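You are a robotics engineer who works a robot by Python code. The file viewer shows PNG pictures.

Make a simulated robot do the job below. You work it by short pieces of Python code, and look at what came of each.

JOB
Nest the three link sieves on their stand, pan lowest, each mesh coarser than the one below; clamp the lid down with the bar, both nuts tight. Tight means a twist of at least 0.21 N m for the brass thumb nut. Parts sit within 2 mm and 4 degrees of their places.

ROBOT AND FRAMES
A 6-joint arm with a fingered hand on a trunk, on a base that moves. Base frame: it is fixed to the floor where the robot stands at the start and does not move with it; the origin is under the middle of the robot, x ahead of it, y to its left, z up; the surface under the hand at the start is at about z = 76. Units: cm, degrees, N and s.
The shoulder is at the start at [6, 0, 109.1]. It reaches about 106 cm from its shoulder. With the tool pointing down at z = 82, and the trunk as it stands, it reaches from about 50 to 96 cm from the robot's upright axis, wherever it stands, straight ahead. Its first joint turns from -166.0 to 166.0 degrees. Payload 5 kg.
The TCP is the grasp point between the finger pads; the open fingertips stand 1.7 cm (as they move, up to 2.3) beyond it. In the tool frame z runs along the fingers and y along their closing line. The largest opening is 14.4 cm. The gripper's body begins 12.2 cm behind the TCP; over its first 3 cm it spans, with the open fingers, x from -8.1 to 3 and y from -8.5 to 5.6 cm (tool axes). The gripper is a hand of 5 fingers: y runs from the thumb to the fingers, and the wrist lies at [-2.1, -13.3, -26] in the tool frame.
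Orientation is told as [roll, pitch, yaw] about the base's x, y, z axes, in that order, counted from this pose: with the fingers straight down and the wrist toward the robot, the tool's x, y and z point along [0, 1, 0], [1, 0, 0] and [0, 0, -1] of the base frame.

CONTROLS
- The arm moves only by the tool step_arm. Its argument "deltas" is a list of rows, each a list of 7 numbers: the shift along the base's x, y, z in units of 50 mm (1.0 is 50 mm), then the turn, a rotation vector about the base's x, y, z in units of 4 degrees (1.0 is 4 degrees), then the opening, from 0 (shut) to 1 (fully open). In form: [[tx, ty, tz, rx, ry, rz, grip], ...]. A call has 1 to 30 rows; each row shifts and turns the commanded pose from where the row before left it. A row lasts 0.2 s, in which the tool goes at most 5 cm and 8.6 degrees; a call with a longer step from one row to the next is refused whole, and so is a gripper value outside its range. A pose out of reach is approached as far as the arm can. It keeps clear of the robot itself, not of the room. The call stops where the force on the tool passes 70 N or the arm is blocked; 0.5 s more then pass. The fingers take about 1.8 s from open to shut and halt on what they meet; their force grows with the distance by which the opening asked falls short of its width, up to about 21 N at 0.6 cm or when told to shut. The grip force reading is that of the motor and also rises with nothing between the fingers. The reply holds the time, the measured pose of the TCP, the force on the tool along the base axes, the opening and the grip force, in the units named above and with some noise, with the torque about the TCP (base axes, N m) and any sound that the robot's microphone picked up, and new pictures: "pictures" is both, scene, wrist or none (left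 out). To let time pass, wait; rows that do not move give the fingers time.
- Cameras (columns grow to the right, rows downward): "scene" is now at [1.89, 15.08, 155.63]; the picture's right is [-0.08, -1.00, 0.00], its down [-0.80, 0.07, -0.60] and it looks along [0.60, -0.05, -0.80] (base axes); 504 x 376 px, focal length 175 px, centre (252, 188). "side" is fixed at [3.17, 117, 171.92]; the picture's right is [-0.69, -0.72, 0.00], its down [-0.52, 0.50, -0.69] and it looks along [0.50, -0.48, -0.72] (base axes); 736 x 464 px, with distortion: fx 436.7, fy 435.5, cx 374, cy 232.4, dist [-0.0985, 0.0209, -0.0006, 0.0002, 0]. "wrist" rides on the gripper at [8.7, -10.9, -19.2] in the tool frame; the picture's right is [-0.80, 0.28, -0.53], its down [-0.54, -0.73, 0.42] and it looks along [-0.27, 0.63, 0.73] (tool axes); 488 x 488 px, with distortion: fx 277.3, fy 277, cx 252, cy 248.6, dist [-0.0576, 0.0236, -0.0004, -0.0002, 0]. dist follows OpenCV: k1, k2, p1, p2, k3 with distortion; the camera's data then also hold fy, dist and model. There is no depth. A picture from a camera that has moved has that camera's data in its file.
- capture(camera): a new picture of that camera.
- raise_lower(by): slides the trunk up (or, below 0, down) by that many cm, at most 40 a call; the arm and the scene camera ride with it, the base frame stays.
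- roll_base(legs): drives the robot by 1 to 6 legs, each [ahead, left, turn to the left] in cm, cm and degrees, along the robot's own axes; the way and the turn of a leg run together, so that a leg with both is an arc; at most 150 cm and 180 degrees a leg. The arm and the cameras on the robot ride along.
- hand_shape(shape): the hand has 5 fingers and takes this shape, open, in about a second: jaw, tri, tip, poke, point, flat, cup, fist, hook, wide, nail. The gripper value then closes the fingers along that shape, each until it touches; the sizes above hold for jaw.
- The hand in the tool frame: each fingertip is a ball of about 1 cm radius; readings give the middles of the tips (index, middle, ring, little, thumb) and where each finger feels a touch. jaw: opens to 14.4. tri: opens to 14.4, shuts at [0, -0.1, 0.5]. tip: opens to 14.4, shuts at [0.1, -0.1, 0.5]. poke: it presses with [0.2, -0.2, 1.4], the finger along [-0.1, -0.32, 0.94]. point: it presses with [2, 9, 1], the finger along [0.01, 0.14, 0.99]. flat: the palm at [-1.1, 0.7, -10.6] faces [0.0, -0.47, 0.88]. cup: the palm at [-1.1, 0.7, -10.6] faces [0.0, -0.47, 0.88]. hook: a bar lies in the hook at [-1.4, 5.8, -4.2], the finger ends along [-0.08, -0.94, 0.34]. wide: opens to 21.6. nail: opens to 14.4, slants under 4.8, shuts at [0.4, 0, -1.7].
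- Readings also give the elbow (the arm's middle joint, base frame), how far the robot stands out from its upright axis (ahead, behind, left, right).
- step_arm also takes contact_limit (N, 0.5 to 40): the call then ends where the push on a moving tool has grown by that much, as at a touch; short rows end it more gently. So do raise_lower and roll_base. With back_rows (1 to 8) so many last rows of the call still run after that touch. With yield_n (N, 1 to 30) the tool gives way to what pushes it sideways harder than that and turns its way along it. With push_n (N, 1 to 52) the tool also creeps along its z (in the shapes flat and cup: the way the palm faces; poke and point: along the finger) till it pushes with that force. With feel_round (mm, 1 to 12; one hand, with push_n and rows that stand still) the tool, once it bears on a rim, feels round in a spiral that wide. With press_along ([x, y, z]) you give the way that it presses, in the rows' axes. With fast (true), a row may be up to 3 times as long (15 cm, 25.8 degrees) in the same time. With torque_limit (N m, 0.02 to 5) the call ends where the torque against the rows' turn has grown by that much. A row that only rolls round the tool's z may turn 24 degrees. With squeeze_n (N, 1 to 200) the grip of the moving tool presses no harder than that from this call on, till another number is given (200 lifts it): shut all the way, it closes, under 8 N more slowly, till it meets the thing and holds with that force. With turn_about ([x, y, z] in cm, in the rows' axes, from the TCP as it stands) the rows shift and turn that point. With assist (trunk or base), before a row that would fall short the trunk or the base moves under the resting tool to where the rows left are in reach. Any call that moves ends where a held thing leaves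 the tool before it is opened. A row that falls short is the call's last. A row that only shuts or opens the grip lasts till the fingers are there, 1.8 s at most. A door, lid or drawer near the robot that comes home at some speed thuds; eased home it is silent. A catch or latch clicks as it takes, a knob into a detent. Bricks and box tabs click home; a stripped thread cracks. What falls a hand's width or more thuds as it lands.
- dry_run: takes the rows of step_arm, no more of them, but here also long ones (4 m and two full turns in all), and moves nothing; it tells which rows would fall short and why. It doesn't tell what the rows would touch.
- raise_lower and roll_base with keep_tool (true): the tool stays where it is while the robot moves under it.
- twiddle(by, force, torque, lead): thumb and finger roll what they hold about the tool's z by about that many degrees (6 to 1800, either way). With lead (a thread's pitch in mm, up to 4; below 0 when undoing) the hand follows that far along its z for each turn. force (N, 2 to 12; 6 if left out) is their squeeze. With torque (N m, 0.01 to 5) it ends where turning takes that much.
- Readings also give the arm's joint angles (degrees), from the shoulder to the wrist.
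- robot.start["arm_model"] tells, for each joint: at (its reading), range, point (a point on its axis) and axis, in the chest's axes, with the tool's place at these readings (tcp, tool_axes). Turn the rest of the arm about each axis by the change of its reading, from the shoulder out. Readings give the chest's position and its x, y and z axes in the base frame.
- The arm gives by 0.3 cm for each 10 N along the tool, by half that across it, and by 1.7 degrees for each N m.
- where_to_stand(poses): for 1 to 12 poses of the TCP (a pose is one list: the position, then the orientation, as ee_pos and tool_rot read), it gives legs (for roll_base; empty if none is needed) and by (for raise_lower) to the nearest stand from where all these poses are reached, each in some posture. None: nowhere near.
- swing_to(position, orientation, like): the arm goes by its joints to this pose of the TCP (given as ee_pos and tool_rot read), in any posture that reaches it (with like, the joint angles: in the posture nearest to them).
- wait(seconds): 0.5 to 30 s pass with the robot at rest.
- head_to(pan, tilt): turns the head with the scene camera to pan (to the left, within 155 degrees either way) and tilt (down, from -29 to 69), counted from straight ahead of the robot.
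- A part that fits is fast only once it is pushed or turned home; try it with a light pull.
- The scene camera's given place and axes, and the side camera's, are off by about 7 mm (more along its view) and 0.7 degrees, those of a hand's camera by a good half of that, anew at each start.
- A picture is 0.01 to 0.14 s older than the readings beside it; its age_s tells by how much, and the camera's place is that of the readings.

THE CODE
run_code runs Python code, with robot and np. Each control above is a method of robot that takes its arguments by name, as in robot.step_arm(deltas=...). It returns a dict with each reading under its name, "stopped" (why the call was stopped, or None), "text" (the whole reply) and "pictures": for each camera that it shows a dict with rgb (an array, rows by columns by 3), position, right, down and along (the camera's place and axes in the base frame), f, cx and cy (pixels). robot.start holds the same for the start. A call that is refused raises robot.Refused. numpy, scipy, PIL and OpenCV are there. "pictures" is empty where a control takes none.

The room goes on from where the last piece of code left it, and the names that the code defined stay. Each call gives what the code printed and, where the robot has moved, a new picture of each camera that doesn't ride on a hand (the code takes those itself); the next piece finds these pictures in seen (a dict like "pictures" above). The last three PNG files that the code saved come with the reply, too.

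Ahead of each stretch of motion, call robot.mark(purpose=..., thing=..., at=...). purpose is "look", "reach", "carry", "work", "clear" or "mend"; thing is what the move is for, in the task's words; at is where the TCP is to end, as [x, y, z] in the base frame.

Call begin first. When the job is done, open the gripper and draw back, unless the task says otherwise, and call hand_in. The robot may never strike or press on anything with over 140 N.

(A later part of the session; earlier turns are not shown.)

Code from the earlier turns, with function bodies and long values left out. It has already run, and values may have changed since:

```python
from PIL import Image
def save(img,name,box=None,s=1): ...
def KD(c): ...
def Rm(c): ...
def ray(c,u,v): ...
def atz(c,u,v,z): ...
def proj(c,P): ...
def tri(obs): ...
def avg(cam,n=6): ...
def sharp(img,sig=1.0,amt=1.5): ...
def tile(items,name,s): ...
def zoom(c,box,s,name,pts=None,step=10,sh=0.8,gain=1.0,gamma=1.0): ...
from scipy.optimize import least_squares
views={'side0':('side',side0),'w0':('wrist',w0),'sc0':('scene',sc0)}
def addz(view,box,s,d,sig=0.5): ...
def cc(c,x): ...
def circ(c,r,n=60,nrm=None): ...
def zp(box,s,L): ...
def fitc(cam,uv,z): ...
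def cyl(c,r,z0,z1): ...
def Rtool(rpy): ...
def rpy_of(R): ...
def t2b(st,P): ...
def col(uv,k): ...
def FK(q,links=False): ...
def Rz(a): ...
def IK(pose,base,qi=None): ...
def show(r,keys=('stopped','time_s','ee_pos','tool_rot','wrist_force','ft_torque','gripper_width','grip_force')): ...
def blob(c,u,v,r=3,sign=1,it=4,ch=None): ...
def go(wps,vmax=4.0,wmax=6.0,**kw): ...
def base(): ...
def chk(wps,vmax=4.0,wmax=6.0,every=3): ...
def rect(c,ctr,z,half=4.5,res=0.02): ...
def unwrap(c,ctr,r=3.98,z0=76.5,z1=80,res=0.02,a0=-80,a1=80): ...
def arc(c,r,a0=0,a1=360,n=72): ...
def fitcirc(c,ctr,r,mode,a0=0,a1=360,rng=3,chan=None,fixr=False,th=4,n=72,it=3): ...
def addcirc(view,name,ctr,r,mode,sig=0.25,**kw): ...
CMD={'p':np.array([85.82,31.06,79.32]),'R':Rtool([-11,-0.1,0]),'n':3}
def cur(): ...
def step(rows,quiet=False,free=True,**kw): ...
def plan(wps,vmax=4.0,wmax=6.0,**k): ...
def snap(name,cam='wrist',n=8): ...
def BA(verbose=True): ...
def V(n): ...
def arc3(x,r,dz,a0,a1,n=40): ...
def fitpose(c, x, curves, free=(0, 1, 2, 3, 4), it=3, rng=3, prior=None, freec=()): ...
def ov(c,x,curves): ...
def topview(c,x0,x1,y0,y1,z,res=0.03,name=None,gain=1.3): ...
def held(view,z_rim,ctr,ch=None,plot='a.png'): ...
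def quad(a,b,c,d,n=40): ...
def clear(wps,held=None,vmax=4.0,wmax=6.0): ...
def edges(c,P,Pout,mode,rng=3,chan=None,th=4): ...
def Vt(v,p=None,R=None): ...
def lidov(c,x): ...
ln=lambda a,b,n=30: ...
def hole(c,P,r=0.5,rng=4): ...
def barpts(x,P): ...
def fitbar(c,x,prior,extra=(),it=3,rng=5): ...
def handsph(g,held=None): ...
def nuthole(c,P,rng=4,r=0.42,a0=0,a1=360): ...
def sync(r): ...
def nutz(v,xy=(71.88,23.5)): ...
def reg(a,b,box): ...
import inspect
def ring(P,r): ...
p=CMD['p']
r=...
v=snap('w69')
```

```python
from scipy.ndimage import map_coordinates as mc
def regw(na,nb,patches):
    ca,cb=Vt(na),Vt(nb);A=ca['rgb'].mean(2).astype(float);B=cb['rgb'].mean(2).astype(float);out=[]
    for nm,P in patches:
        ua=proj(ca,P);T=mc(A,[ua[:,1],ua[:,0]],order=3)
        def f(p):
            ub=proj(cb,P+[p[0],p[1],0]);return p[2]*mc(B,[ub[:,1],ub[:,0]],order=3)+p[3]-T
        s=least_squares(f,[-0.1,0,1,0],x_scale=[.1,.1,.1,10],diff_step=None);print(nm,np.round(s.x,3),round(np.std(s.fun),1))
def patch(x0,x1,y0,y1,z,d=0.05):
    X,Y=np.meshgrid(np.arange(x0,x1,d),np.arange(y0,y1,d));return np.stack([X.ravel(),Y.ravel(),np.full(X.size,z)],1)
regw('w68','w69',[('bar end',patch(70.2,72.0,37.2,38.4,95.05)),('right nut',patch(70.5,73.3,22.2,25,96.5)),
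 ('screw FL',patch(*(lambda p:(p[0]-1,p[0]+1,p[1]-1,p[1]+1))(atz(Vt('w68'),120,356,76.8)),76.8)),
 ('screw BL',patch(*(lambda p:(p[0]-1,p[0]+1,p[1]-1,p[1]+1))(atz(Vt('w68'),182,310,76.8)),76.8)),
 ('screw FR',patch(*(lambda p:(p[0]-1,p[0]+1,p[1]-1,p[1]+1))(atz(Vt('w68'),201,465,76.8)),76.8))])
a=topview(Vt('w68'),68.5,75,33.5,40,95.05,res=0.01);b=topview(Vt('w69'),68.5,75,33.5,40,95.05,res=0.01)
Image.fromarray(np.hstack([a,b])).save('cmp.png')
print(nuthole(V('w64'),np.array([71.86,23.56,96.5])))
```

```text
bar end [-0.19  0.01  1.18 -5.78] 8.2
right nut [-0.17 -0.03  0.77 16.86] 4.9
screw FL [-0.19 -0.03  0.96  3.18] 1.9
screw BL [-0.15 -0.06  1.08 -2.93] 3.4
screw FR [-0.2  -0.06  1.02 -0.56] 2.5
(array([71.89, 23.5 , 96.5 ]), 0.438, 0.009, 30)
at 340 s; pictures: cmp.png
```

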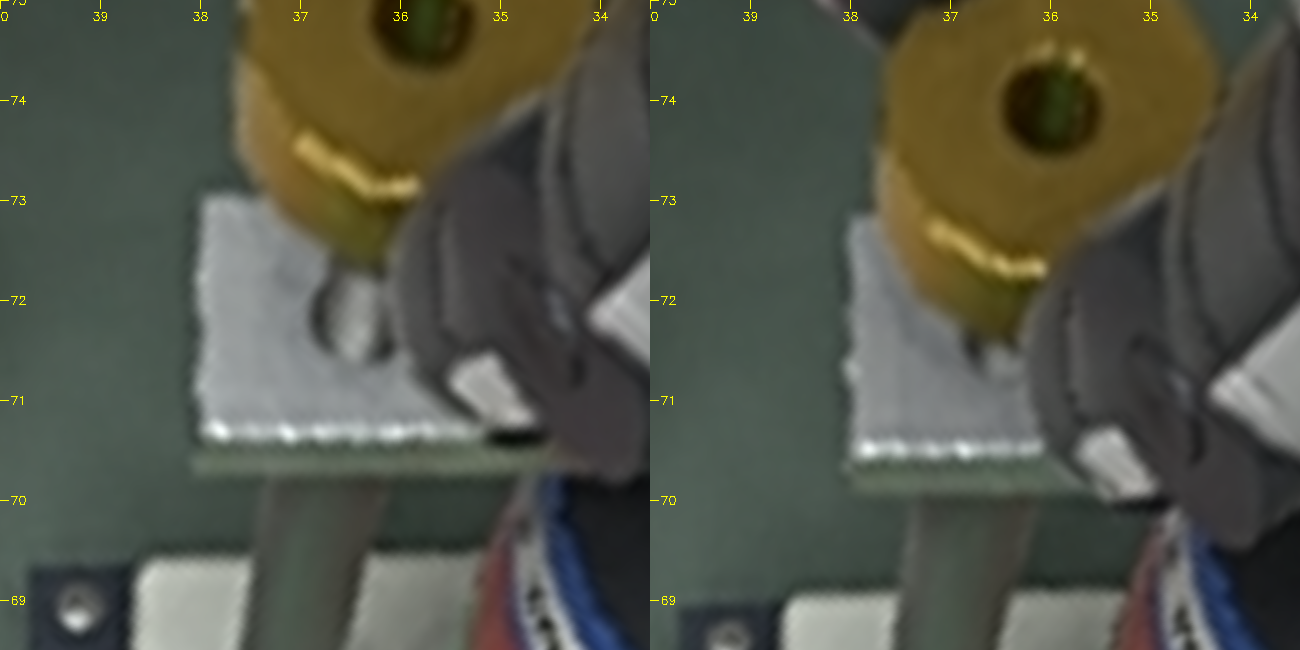

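```python
robot.mark(purpose='work',thing='left thumb nut',at=[71.55,36.47,97.3])
r=step([[-0.17/5,0,0,0,0,0,0]]+[[0,0,0,0,0,-1.0,0]]*12,free=False,push_n=3)
print(r['text'])
v=snap('w70')
zoom(v,(190,255,290,355),7,'cmp.png',gamma=0.8);
```

```text
{'stopped': None, 'time_s': 342.5, 'ee_pos': [71.75, 36.61, 97.24], 'tool_rot': [-0.1, -0.1, -22.0], 'wrist_force': [2.0, 0.9, 3.7], 'ft_torque': [-0.03, -0.04, 0.03], 'gripper_width': 2.88, 'grip_force': 8.2}
  dev [ 0.26  0.14 -1.07] [-0.08 -0.19  0.1 ] est [71.75 36.61 97.24] [ -0.1  -0.1 -22. ] {'touch': [[0.16, 1.48, 0.43], None, None, None, [-0.14, -1.27, 0.33]]}
time_s: 342.5
ee_pos: [71.75, 36.61, 97.24]
tool_rot: [-0.1, -0.1, -22.0]
wrist_force: [2.0, 0.9, 3.7]
ft_torque: [-0.03, -0.04, 0.03]
gripper_width: 2.88
grip_force: 8.2
shape: tip
fingertips: [[0.1, 2.15, 0.49], [-1.19, -0.39, -8.38], [-3.43, -0.73, -9.22], [-5.24, -0.78, -10.02], [-0.09, -2.22, 0.32]]
touch: [[0.16, 1.48, 0.43], -, -, -, [-0.14, -1.27, 0.33]]
joint angles: [20.8, 7.5, 0.0, 88.6, -16.2, 54.6, -11.8]
elbow: [19.63, 53.58, 123.59]
joints allow a turn about the tool's z of: [100.0, -100.0]
trunk travel left (down, up): [-30.1, 28.9]
robot x, y, heading: [5.59, 56.63, 0.5]
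stands out: [72.0, 31.9, 31.9, 31.9]
chest position: [5.82, 56.49, 89.18]
chest axes: [[0.9999, 0.0124, -0.0008], [-0.0124, 0.9999, -0.0001], [0.0008, 0.0001, 1.0]]
head pan, tilt: [-4.8, 53.2]
at 343 s; pictures: scene, side, cmp.png
```

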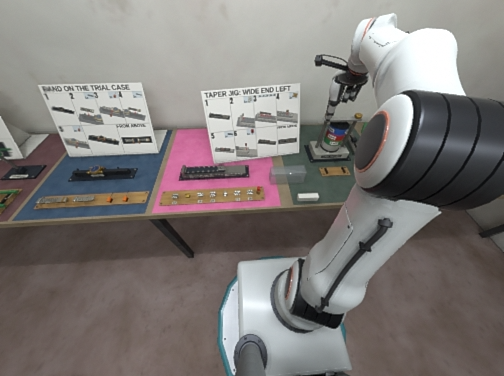

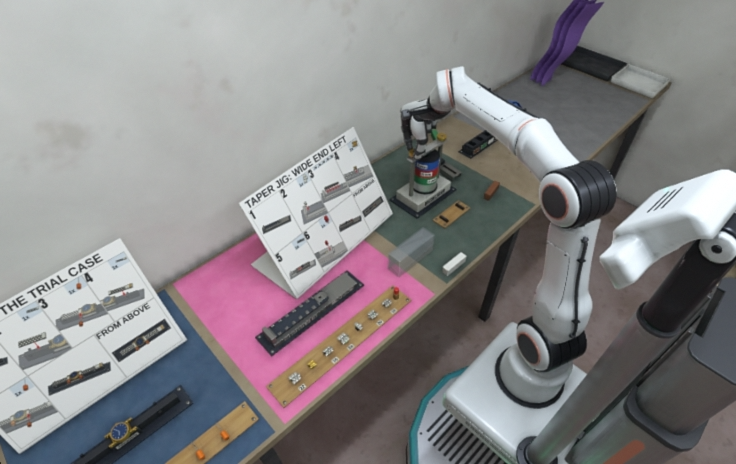

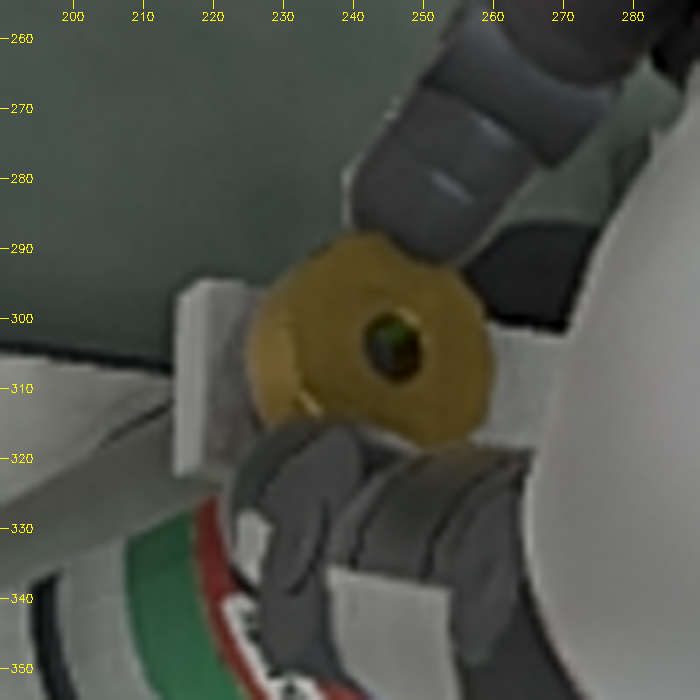

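```python
import linecache
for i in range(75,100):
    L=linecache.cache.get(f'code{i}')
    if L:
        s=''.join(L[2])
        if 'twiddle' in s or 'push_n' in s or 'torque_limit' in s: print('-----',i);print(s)
print(nuthole(V('w70'),np.array([71.75,36.5,97.0])))
```

```text
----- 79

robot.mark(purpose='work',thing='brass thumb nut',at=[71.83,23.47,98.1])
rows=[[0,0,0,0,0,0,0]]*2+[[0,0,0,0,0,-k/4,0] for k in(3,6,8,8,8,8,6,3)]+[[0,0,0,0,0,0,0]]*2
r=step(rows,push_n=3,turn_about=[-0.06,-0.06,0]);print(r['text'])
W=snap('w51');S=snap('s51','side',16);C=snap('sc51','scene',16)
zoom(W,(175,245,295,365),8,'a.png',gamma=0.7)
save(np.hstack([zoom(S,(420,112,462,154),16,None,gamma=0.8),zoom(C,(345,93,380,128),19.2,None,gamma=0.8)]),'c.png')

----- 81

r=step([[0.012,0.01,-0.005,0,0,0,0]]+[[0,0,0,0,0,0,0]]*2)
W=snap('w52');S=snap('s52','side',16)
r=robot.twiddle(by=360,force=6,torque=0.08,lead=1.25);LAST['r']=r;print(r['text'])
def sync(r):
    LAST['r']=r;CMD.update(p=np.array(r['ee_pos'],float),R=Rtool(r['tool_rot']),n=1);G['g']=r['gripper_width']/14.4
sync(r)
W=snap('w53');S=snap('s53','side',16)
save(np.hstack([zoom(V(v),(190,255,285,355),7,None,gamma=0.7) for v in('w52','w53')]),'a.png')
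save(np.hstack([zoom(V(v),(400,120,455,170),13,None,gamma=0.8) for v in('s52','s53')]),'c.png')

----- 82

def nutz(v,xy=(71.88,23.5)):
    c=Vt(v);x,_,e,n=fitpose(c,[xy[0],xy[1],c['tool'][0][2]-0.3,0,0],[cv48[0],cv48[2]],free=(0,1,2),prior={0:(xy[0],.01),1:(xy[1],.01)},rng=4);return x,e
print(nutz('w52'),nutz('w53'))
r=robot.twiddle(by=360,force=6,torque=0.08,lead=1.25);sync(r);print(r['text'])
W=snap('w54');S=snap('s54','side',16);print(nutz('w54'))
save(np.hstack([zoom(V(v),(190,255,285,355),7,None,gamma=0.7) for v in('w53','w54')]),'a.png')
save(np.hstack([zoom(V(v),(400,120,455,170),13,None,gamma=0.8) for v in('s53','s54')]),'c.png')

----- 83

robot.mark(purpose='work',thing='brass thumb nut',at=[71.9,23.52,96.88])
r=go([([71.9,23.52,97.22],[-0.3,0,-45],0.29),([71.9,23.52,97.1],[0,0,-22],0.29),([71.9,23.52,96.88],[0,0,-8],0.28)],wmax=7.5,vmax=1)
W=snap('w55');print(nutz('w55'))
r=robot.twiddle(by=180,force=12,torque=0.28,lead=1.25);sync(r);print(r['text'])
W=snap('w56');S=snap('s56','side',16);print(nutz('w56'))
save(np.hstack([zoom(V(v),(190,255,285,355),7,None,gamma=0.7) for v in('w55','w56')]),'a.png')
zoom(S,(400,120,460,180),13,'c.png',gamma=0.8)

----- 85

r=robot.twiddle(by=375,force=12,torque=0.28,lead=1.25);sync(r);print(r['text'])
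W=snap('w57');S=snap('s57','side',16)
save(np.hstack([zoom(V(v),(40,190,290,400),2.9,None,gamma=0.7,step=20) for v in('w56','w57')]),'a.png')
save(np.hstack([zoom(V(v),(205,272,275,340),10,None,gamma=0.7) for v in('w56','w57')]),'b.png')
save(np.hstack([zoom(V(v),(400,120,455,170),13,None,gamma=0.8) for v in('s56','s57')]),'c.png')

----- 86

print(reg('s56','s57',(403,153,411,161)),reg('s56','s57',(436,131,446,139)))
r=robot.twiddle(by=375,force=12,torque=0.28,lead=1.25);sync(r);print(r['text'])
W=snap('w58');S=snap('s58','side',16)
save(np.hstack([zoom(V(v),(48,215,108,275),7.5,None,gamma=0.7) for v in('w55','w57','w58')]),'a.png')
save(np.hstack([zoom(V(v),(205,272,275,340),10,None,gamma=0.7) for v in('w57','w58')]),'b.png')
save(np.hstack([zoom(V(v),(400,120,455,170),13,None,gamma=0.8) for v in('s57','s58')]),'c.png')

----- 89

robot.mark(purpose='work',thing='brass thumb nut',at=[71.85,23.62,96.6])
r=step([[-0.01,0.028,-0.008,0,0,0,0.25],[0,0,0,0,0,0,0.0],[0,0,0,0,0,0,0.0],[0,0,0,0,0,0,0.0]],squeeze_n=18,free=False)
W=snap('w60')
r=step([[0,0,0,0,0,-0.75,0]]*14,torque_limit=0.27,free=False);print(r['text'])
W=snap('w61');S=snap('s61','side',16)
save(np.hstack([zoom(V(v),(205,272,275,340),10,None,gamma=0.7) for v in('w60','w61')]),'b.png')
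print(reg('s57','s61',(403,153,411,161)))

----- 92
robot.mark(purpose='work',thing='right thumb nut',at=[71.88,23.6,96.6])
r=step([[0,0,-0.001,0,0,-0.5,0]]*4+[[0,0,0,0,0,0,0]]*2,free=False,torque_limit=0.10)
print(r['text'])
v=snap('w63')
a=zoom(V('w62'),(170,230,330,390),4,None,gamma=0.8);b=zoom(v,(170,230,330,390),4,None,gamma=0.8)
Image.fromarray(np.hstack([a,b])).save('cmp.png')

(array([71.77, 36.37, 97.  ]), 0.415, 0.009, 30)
at 343 s; pictures: none, as the robot has not moved
```

```python
S=snap('s70','side',16)
robot.mark(purpose='work',thing='left thumb nut',at=[71.75,36.55,96.9])
r=robot.twiddle(by=720,force=7,lead=1.25);sync(r);print(r['text'])
W=snap('w71');S=snap('s71','side',16)
save(np.hstack([zoom(V(v),(190,255,285,355),7,None,gamma=0.7) for v in('w70','w71')]),'a.png')
save(np.hstack([zoom(V(v),(395,120,455,175),11,None,gamma=0.8) for v in('s70','s71')]),'c.png')
```

```text
time_s: 378.5
ee_pos: [71.64, 36.44, 97.01]
tool_rot: [-0.2, 0.1, -21.9]
wrist_force: [-0.1, 0.2, 0.3]
ft_torque: [0.03, 0.0, -0.01]
gripper_width: 3.0
grip_force: 0.1
shape: tip
fingertips: [[1.06, 2.38, 0.58], [-1.18, -0.35, -7.22], [-3.53, -0.84, -8.38], [-5.19, -0.96, -9.19], [-1.1, -2.38, 0.35]]
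joint angles: [20.8, 7.4, 0.0, 89.1, -16.1, 54.3, -11.9]
elbow: [19.68, 53.79, 123.96]
trunk travel left (down, up): [-30.1, 28.9]
robot x, y, heading: [5.59, 56.63, 0.5]
stands out: [72.3, 31.9, 31.9, 31.9]
chest position: [5.83, 56.47, 89.18]
chest axes: [[0.9999, 0.0124, -0.0009], [-0.0124, 0.9999, 0.0001], [0.0009, -0.0001, 1.0]]
head pan, tilt: [-4.8, 53.2]
fingers rolled: 724.0
strokes: 18
at 379 s; pictures: scene, side, a.png, c.png
```

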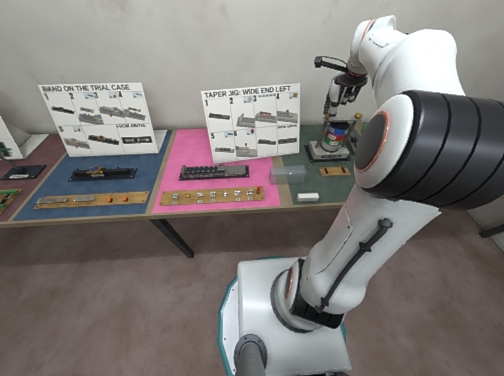

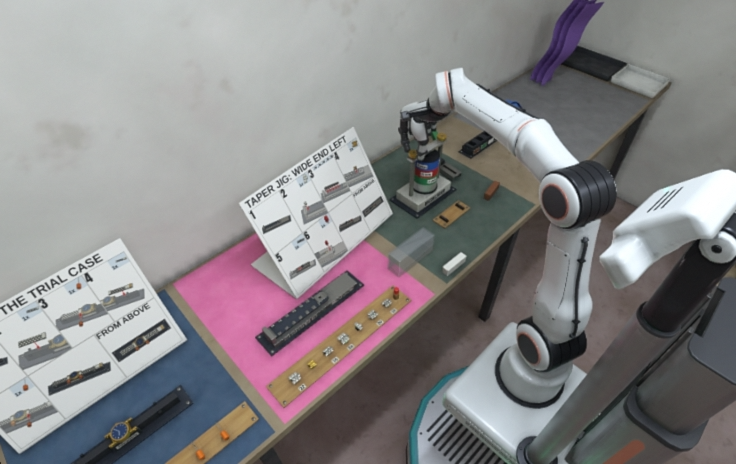

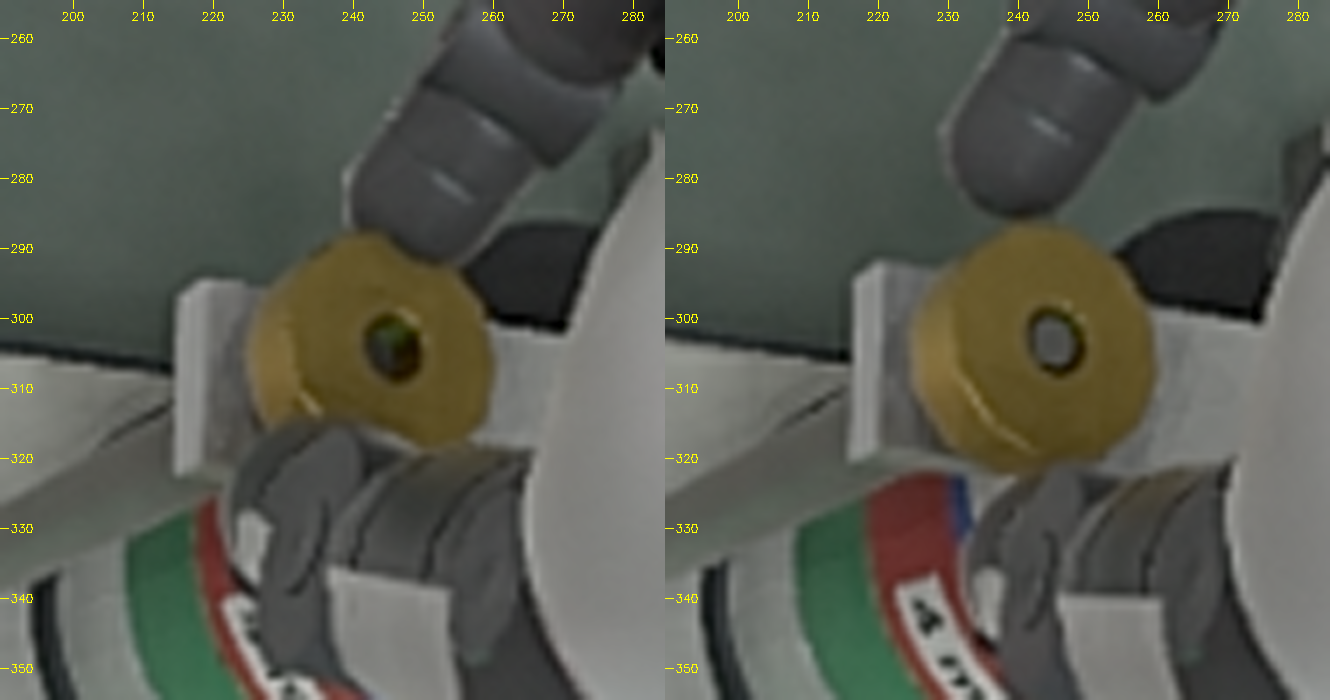

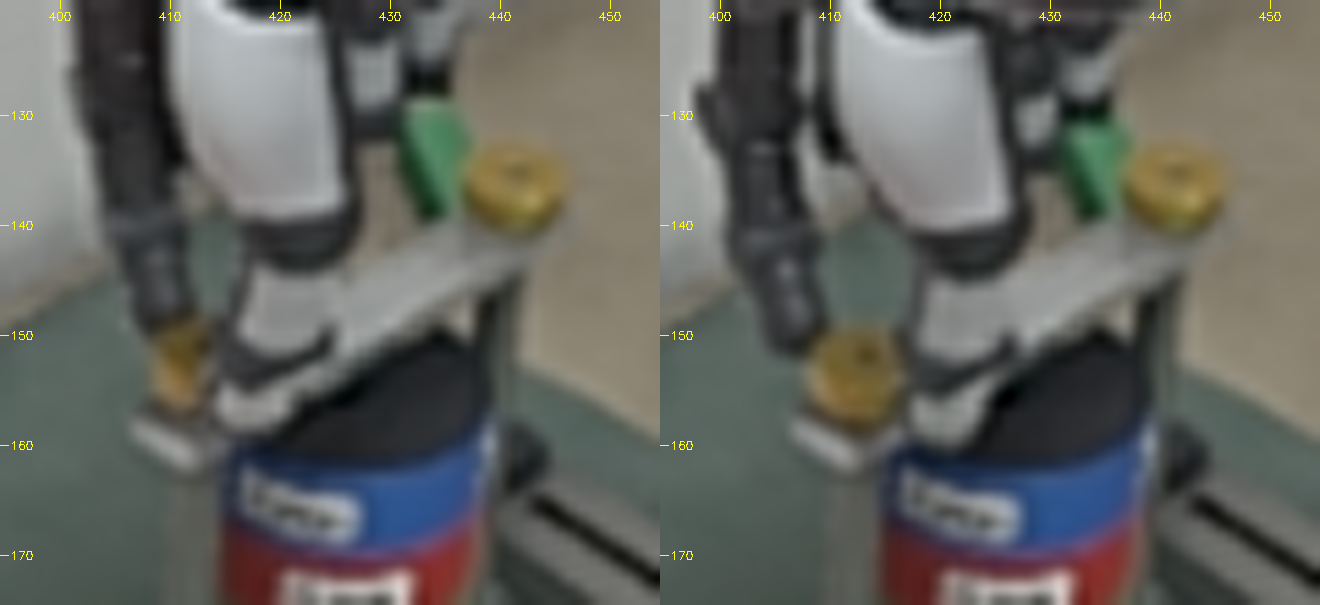

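```python
a=zoom(V('w64'),(234,293,264,323),20,None,gamma=0.7,step=5);b=zoom(V('w71'),(230,288,260,318),20,None,gamma=0.7,step=5)
save(np.hstack([a,b]),'a.png')
def tiphole(n,P):
    c=Vt(n);h=nuthole(c,np.array(P))
    img=c['rgb'].astype(float);u0,v0=proj(c,h[0])[0]
    yy,xx=np.mgrid[int(v0)-5:int(v0)+7,int(u0)-5:int(u0)+7]
    w=np.clip(img[yy,xx,2]-45,0,None)
    u,v=(w*xx).sum()/w.sum(),(w*yy).sum()/w.sum()
    d=proj(c,h[0]+[0,0,-1])[0]-[u0,v0]
    print(n,h,'tip px',round(u-u0,2),round(v-v0,2),'per cm',d,'depth',np.dot([u-u0,v-v0],d)/np.dot(d,d))
tiphole('w64',[71.86,23.3,96.5]);tiphole('w71',[71.75,36.4,96.7])
```

```text
code110:8: RuntimeWarning: invalid value encountered in scalar divide
  u,v=(w*xx).sum()/w.sum(),(w*yy).sum()/w.sum()
w64 (array([71.57, 23.2 , 96.5 ]), 0.438, 0.009, 30) tip px nan nan per cm [-6.08  3.02] depth nan
w71 (array([71.85, 36.26, 96.7 ]), 0.437, 0.002, 30) tip px nan nan per cm [-5.9   3.05] depth nan
at 379 s; pictures: a.png
```

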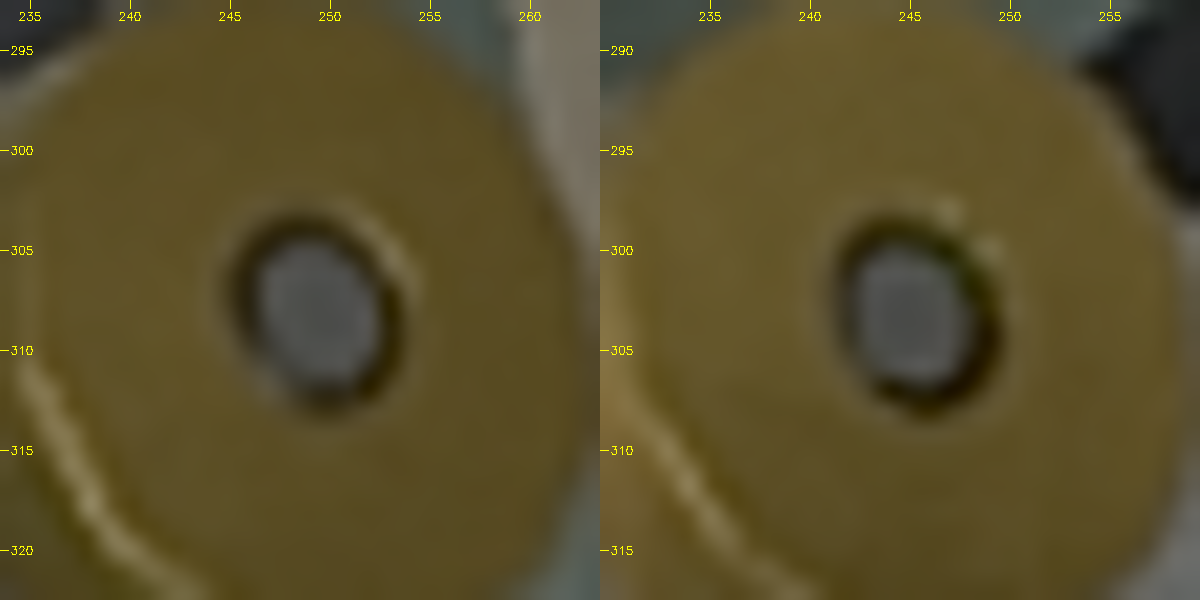

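```python
robot.mark(purpose='work',thing='left thumb nut',at=[71.77,36.42,96.7])
r=go([([71.70,36.43,96.98],[0,0,-21],0.28),([71.77,36.42,96.82],[0,0,18],0.28)],wmax=7.5,vmax=1)
W=snap('w72')
def off(n,z):
    c=Vt(n);p,R=views[n][1]['tool'];h=nuthole(c,np.array([p[0]+.1,p[1],z]));return h,R.T@(h[0]-p)
print(off('w72',96.58))
save(np.hstack([zoom(V(v),(190,255,285,355),7,None,gamma=0.7) for v in('w71','w72')]),'a.png')
```

```text
{'stopped': None, 'time_s': 380.5, 'ee_pos': [71.65, 36.56, 96.73], 'tool_rot': [0.1, -0.2, 17.9], 'wrist_force': [-0.1, 0.9, 0.6], 'ft_torque': [-0.01, 0.03, -0.01], 'gripper_width': 3.99, 'grip_force': 0.1}
  dev [-0.12  0.14 -0.09] [ 0.16 -0.16 -0.1 ] est [71.71 36.49 96.78] [ 0.05 -0.1  17.95] {}
((array([71.81, 36.38, 96.58]), 0.443, 0.008, 30), array([-0.13,  0.06,  0.19]))
at 381 s; pictures: scene, side, a.png
```

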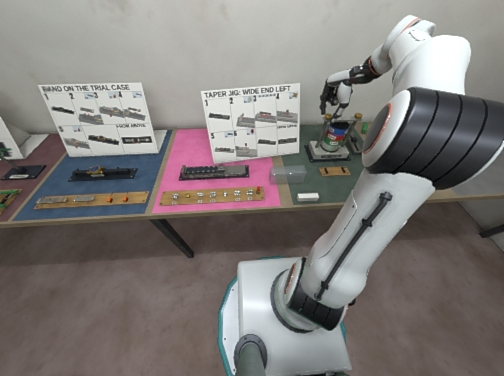

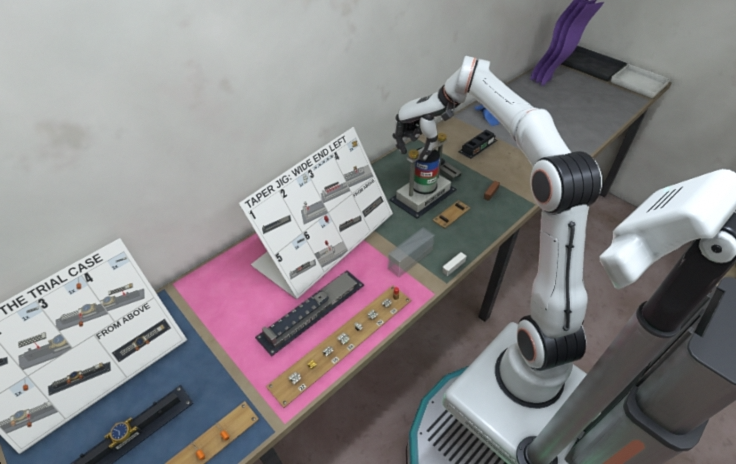

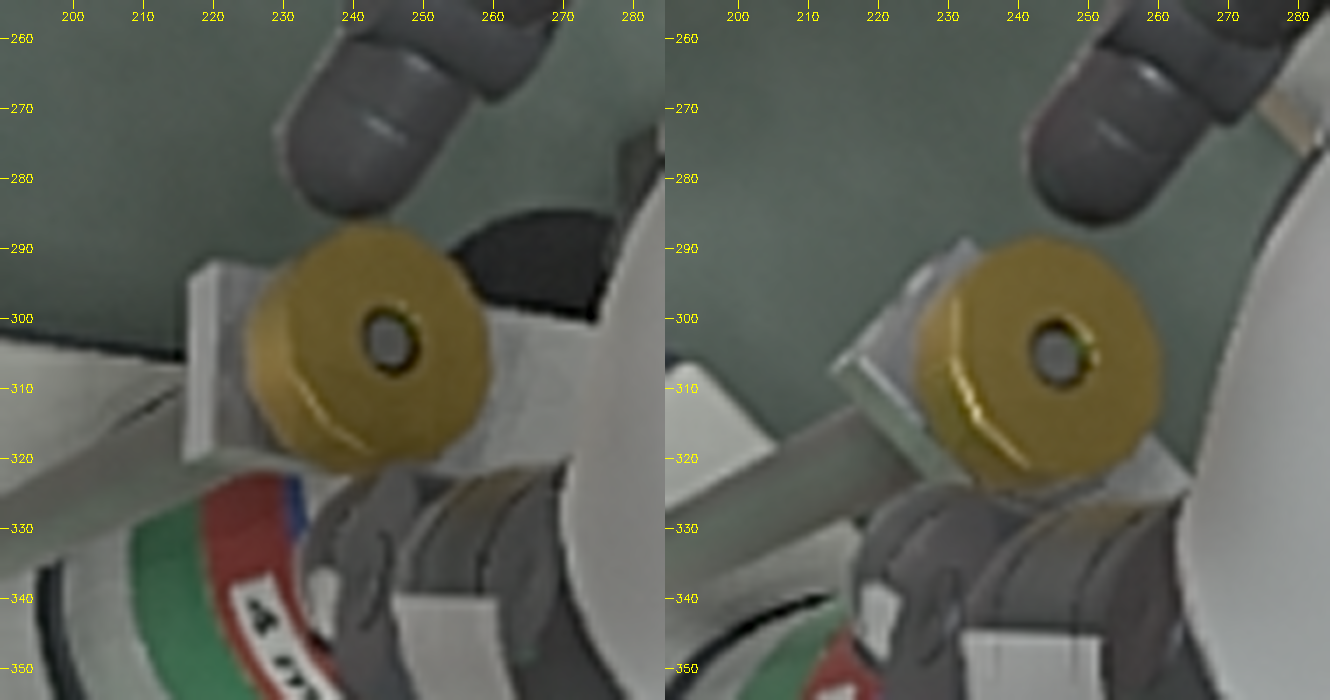

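```python
S=snap('s72','side',16)
r=robot.twiddle(by=400,force=8,lead=1.25);sync(r);print(r['text'])
W=snap('w73');S=snap('s73','side',16)
print(off('w73',96.5))
save(np.hstack([zoom(V(v),(205,272,275,340),10,None,gamma=0.7) for v in('w72','w73')]),'a.png')
save(np.hstack([zoom(V(v),(395,120,455,175),11,None,gamma=0.8) for v in('s72','s73')]),'c.png')
```

```text
time_s: 410.4
ee_pos: [72.15, 36.76, 96.67]
tool_rot: [0.0, 0.0, -55.8]
wrist_force: [0.7, 0.6, 0.3]
mean force: [3.11, 0.72, -0.24]
ft_torque: [-0.03, 0.0, 0.02]
gripper_width: 3.22
grip_force: 0.1
shape: tip
fingertips: [[0.12, 2.33, 0.51], [-1.11, -0.3, -8.38], [-3.61, -0.6, -9.23], [-5.3, -0.73, -9.99], [0.09, -2.42, 0.24]]
touch: [[-0.18, 1.32, 0.54], -, -, -, -]
joint angles: [11.8, 11.4, 0.0, 84.6, -48.7, 69.5, 35.4]
elbow: [22.38, 54.91, 122.9]
trunk travel left (down, up): [-30.1, 28.9]
robot x, y, heading: [5.59, 56.63, 0.5]
stands out: [72.0, 31.9, 31.9, 31.9]
chest position: [5.84, 56.48, 89.18]
chest axes: [[0.9999, 0.0124, -0.0011], [-0.0124, 0.9999, 0.0], [0.0011, 0.0, 1.0]]
head pan, tilt: [-4.8, 53.2]
fingers rolled: 400.0
strokes: 10
((array([72.28, 36.81, 96.5 ]), 0.648, 0.014, 10), array([0.13, 0.03, 0.17]))
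at 410 s; pictures: scene, side, a.png, c.png
```

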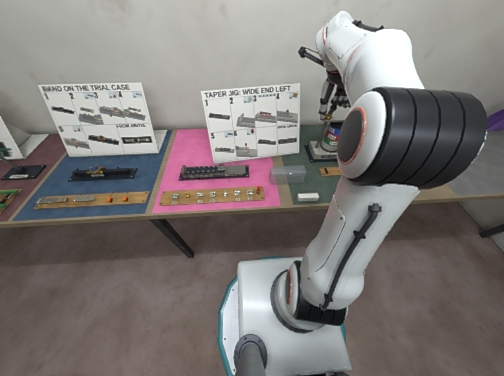

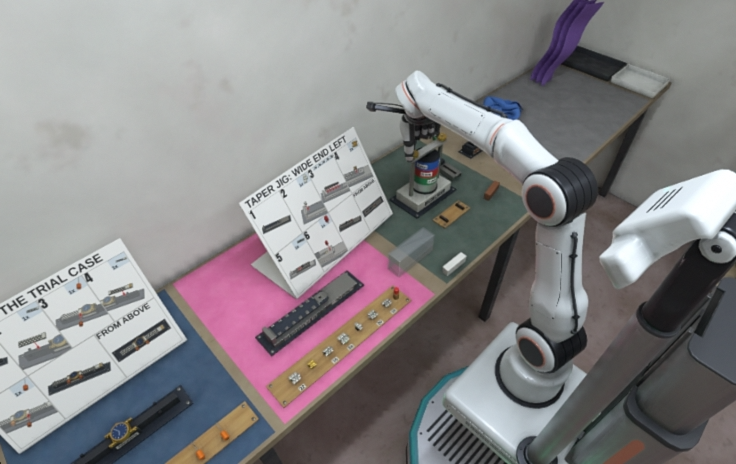

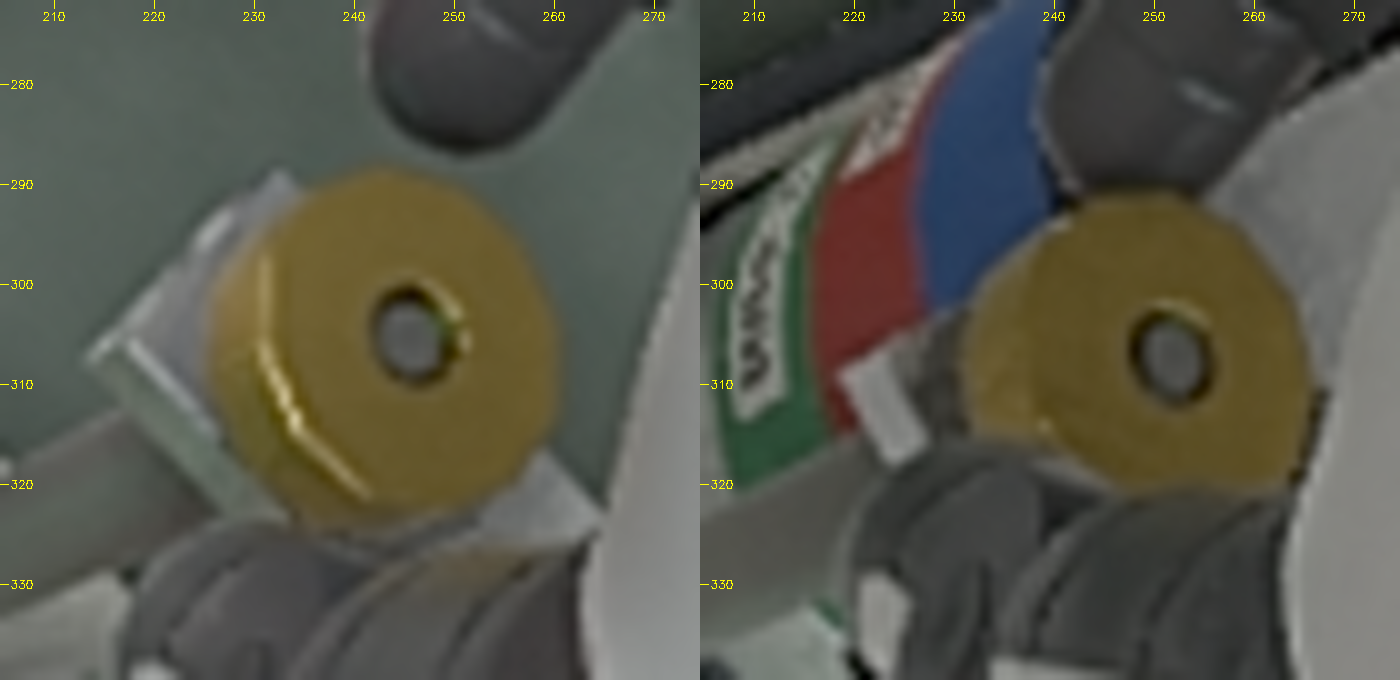

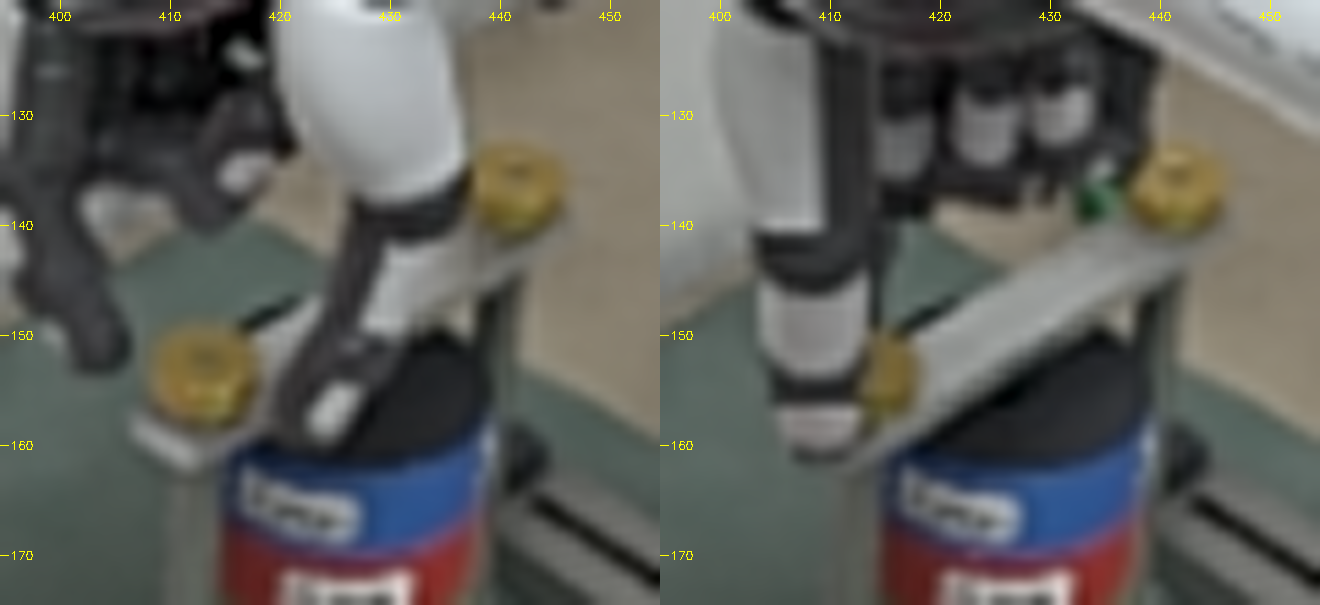

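```python
robot.mark(purpose='work',thing='left thumb nut',at=[71.74,36.46,96.68])
r=go([([72.05,36.69,96.72],[0,0,-54],0.28),([71.8,36.5,96.72],[0,0,-35],0.28),([71.74,36.46,96.70],[0,0,26],0.27)],wmax=7.5,vmax=1)
W=snap('w74')
print(off('w74',96.5))
c=Vt('w74');C=off('w74',96.5)[0][0]
def flats(c,C,a0,a1):
    A=np.arange(a0,a1,3.);R=np.arange(1.25,1.7,0.005);out=[]
    img=c['rgb'].astype(float);sig=img[...,0]+img[...,1]-2*img[...,2]
    for a in A:
        P=C+np.outer(R,[np.cos(np.radians(a)),np.sin(np.radians(a)),0]);uv=proj(c,P)
        s=mc(sig,[uv[:,1],uv[:,0]],order=3);out.append(R[np.argmin(np.gradient(s))])
    out=np.array(out)
    X=np.stack([np.ones_like(A),np.cos(np.radians(A)),np.sin(np.radians(A)),np.cos(np.radians(12*A)),np.sin(np.radians(12*A))],1)
    w=np.linalg.lstsq(X,out,rcond=None)[0];print(np.round(w,3),'corner at',np.degrees(np.arctan2(w[4],w[3]))/12,'amp',np.hypot(w[3],w[4]))
flats(c,C,-90,80)
save(np.hstack([zoom(V('w74'),(205,272,275,340),10,None,gamma=0.7),topview(c,68.4,75.2,33,39.8,96.5,res=0.01)[:680]]),'a.png')
```

```text
{'stopped': None, 'time_s': 413.5, 'ee_pos': [71.81, 36.52, 96.72], 'tool_rot': [-0.1, 0.0, 25.8], 'wrist_force': [0.2, 0.0, 0.6], 'ft_torque': [0.02, 0.01, 0.02], 'gripper_width': 3.87, 'grip_force': 0.1}
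  dev [0.07 0.06 0.02] [-0.09 -0.04 -0.2 ] est [71.78 36.49 96.71] [-0.05  0.   25.9 ] {}
((array([71.61, 36.47, 96.5 ]), 0.44, 0.008, 30), array([ 0.06, -0.16,  0.21]))
[ 1.46  0.    0.01  0.01 -0.01] corner at -4.5800558248367675 amp 0.015996845600867608
at 413 s; pictures: scene, side, a.png
```

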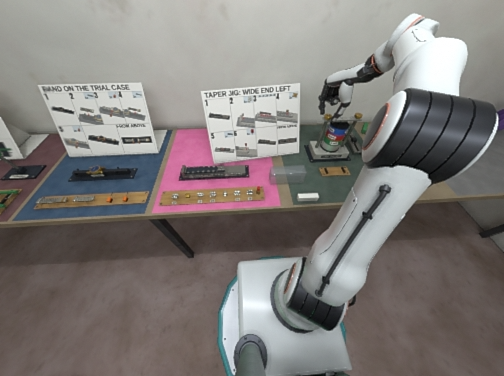

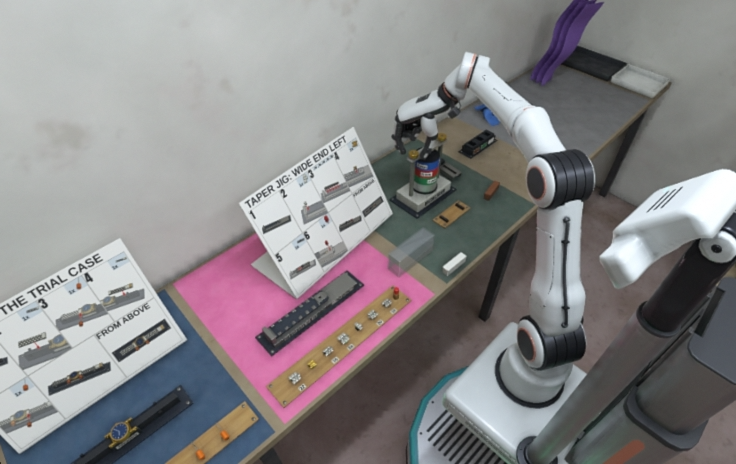

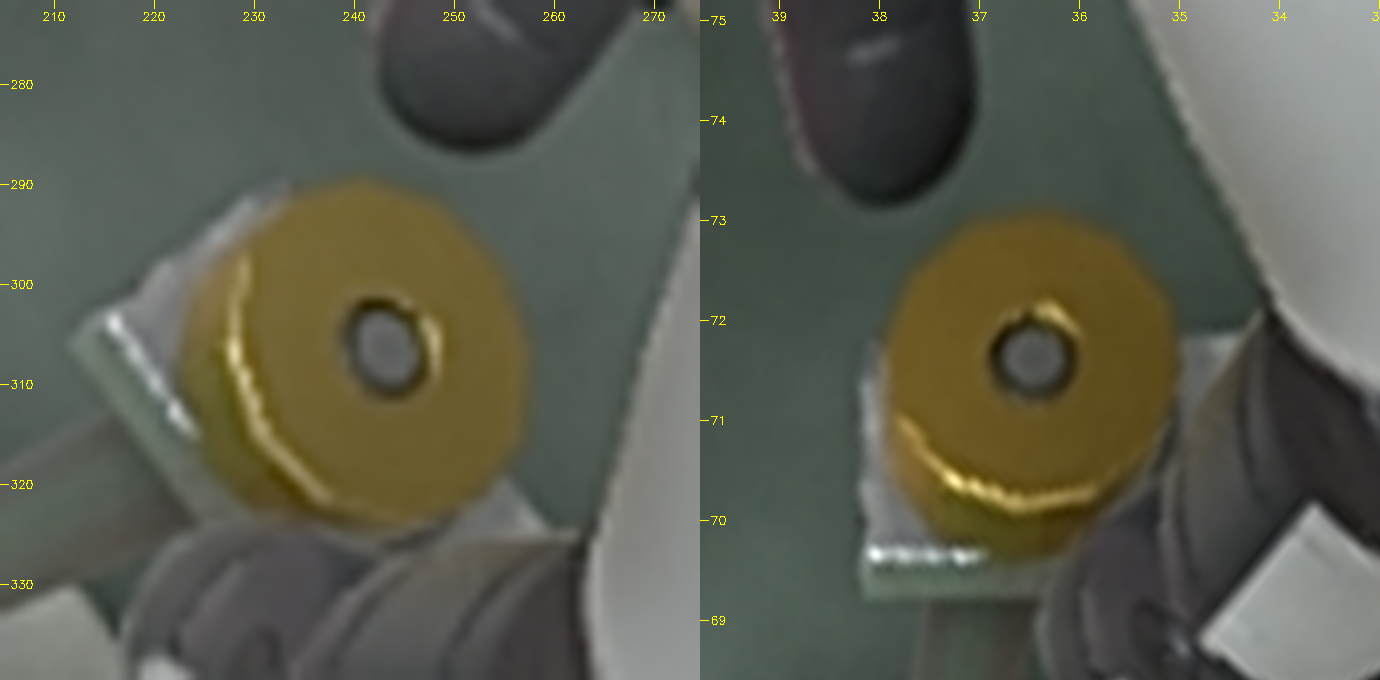

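```python
p=CMD['p'].copy()
r=go([([p[0]-0.22,p[1]+0.02,96.65],[0,0,37],0.25)],wmax=6,vmax=1,quiet=True)
r=step([[0,0,0,0,0,0,0.0]]*3,squeeze_n=18,free=False)
print(r['fingertips'])
W=snap('w75')
r=step([[0,0,0,0,0,-0.75,0]]*10,torque_limit=0.2,free=False);print(r['text'])
W=snap('w76');S=snap('s76','side',16)
save(np.hstack([zoom(V(v),(205,272,275,340),10,None,gamma=0.7) for v in('w75','w76')]),'b.png')
```

```text
{'stopped': None, 'time_s': 416.6, 'ee_pos': [71.57, 36.24, 96.5], 'tool_rot': [0.5, 0.0, 36.9], 'wrist_force': [0.1, -2.1, -0.4], 'ft_torque': [0.03, -0.03, -0.08], 'gripper_width': 2.28, 'grip_force': 18.3}
  dev [ 0.03 -0.23 -0.17] [ 0.31  0.19 -0.17] est [71.54 36.47 96.67] [ 0.13  0.03 37.07] {'mean force': [0.04, -0.67, 0.06], 'touch': [[0.27, 1.36, 0.64], None, None, None, [0.0, -1.41, 0.36]]}
[[0.14, 2.09, 0.67], [-1.21, -0.47, -8.09], [-3.47, -0.87, -9.17], [-5.19, -0.73, -9.87], [-0.04, -2.19, 0.41]]
{'stopped': 'stopped in row 7: the torque grew by the amount asked; the commanded pose is now the measured one', 'time_s': 418.5, 'ee_pos': [71.53, 36.59, 96.58], 'tool_rot': [0.7, 0.2, 20.0], 'wrist_force': [0.4, 0.1, 0.3], 'ft_torque': [0.02, -0.03, 0.24], 'gripper_width': 2.28, 'grip_force': 17.9}
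  dev [-0.01  0.12 -0.09] [ 0.51  0.3  12.93] est [71.53 36.59 96.58] [ 0.7  0.2 20. ] {'touch': [[-0.06, 1.29, 0.49], None, None, None, [-0.25, -1.38, 0.34]]}
time_s: 418.5
ee_pos: [71.53, 36.59, 96.58]
tool_rot: [0.7, 0.2, 20.0]
wrist_force: [0.4, 0.1, 0.3]
ft_torque: [0.02, -0.03, 0.24]
gripper_width: 2.28
grip_force: 17.9
shape: tip
fingertips: [[0.08, 1.92, 0.47], [-1.24, -0.22, -8.33], [-3.61, -0.67, -9.32], [-5.13, -0.81, -10.03], [-0.19, -2.31, 0.37]]
touch: [[-0.06, 1.29, 0.49], -, -, -, [-0.25, -1.38, 0.34]]
joint angles: [29.9, 16.7, 0.0, 77.7, 10.0, 74.8, -78.7]
elbow: [24.08, 49.91, 122.14]
joints allow a turn about the tool's z of: [140.0, -60.0]
trunk travel left (down, up): [-30.1, 28.9]
robot x, y, heading: [5.59, 56.63, 0.5]
stands out: [72.5, 31.9, 31.9, 33.1]
chest position: [5.85, 56.45, 89.18]
chest axes: [[0.9999, 0.0123, -0.0011], [-0.0123, 0.9999, 0.0003], [0.0011, -0.0003, 1.0]]
head pan, tilt: [-4.8, 53.2]
stopped in row 7: the torque grew by the amount asked; the commanded pose is now the measured one
at 419 s; pictures: scene, side, b.png
```

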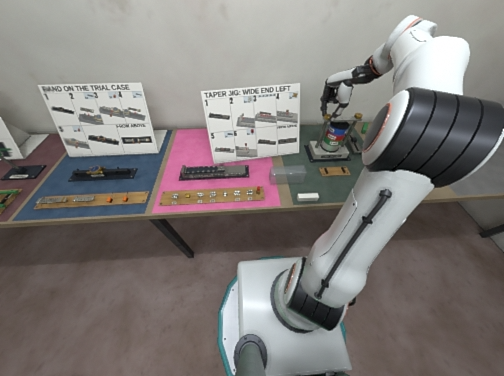

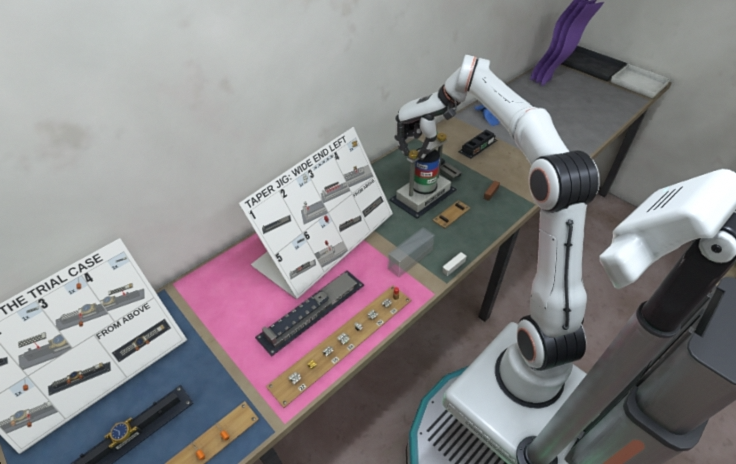

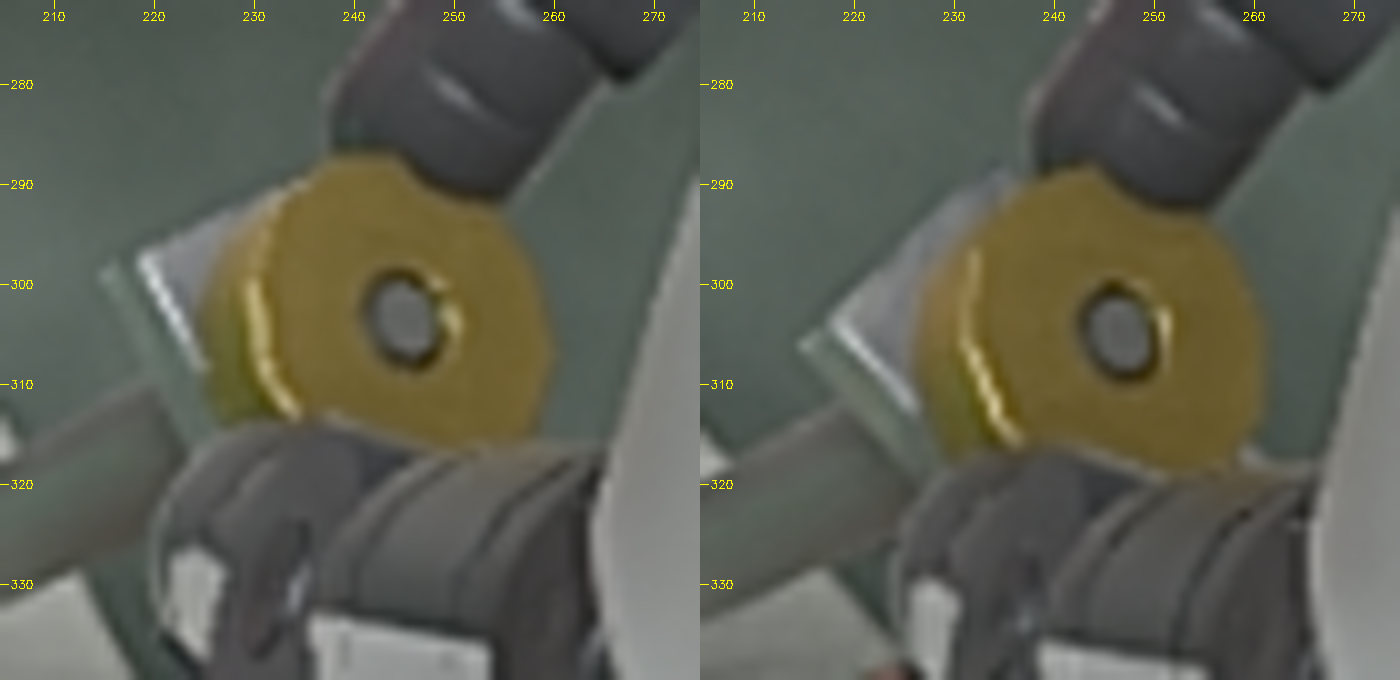

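```python
def flats2(n,z=96.47,a0=-110,a1=-15,show=False):
    c=Vt(n);C=off(n,z)[0][0];yaw=rpy_of(views[n][1]['tool'][1])[2]
    A=np.arange(a0,a1,2.)+yaw;R=np.arange(1.25,1.7,0.005);out=[]
    img=c['rgb'].astype(float);sig=img[...,0]+img[...,1]-2*img[...,2]
    for a in A:
        P=C+np.outer(R,[np.cos(np.radians(a)),np.sin(np.radians(a)),0]);uv=proj(c,P)
        s=mc(sig,[uv[:,1],uv[:,0]],order=3);out.append(R[np.argmin(np.gradient(s))])
    out=np.array(out)
    X=np.stack([np.ones_like(A),np.cos(np.radians(A)),np.sin(np.radians(A)),np.cos(np.radians(12*A)),np.sin(np.radians(12*A))],1)
    w=np.linalg.lstsq(X,out,rcond=None)[0];print(n,'yaw',round(yaw,1),np.round(w,3),'corner at',round(np.degrees(np.arctan2(w[4],w[3]))/12,1),'amp',round(np.hypot(w[3],w[4]),3))
    return C
ims=[]
for n in('w74','w75','w76'):
    C=flats2(n,a0=-125,a1=-35);ims.append(topview(Vt(n),C[0]-2.4,C[0]+2.4,C[1]-2.4,C[1]+2.4,96.47,res=0.01)[:478,:478])
save(np.hstack(ims),'a.png')
for n in('w60','w61','w62','w63','w64'): flats2(n,a0=-125,a1=-35)
T=[]
for i in range(2):
    r=robot.wait(seconds=0.5);T.append(r['ft_torque']);print(r['ft_torque'],r['mean force'],r['fingertips'][0],r['fingertips'][4])
```

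```text
w74 yaw 25.9 [ 1.47 -0.    0.01  0.01 -0.01] corner at -5.0 amp 0.012
w75 yaw 37.1 [ 0.96  0.48 -0.29  0.01 -0.03] corner at -5.2 amp 0.031
w76 yaw 20.0 [ 1.11  0.26 -0.29 -0.   -0.  ] corner at -10.7 amp 0.003
w60 yaw 17.9 [ 1.22  0.17 -0.21  0.01  0.02] corner at 5.0 amp 0.019
w61 yaw -24.1 [ 0.99  0.   -0.5   0.   -0.01] corner at -6.0 amp 0.005
w62 yaw -24.1 [ 0.94 -0.01 -0.55  0.01 -0.01] corner at -1.9 amp 0.015
w63 yaw -32.1 [ 1.32  0.09 -0.11 -0.02  0.03] corner at 10.8 amp 0.036
w64 yaw -32.1 [ 0.   -0.79 -1.43 -0.09  0.01] corner at 14.4 amp 0.086
[0.02, -0.01, 0.26] [0.57, -0.08, -0.29] [0.08, 1.92, 0.47] [-0.19, -2.31, 0.37]
[0.01, -0.03, 0.21] [1.41, -0.42, -0.08] [0.08, 1.92, 0.47] [-0.21, -2.3, 0.43]
at 420 s; pictures: scene, side, a.png
```

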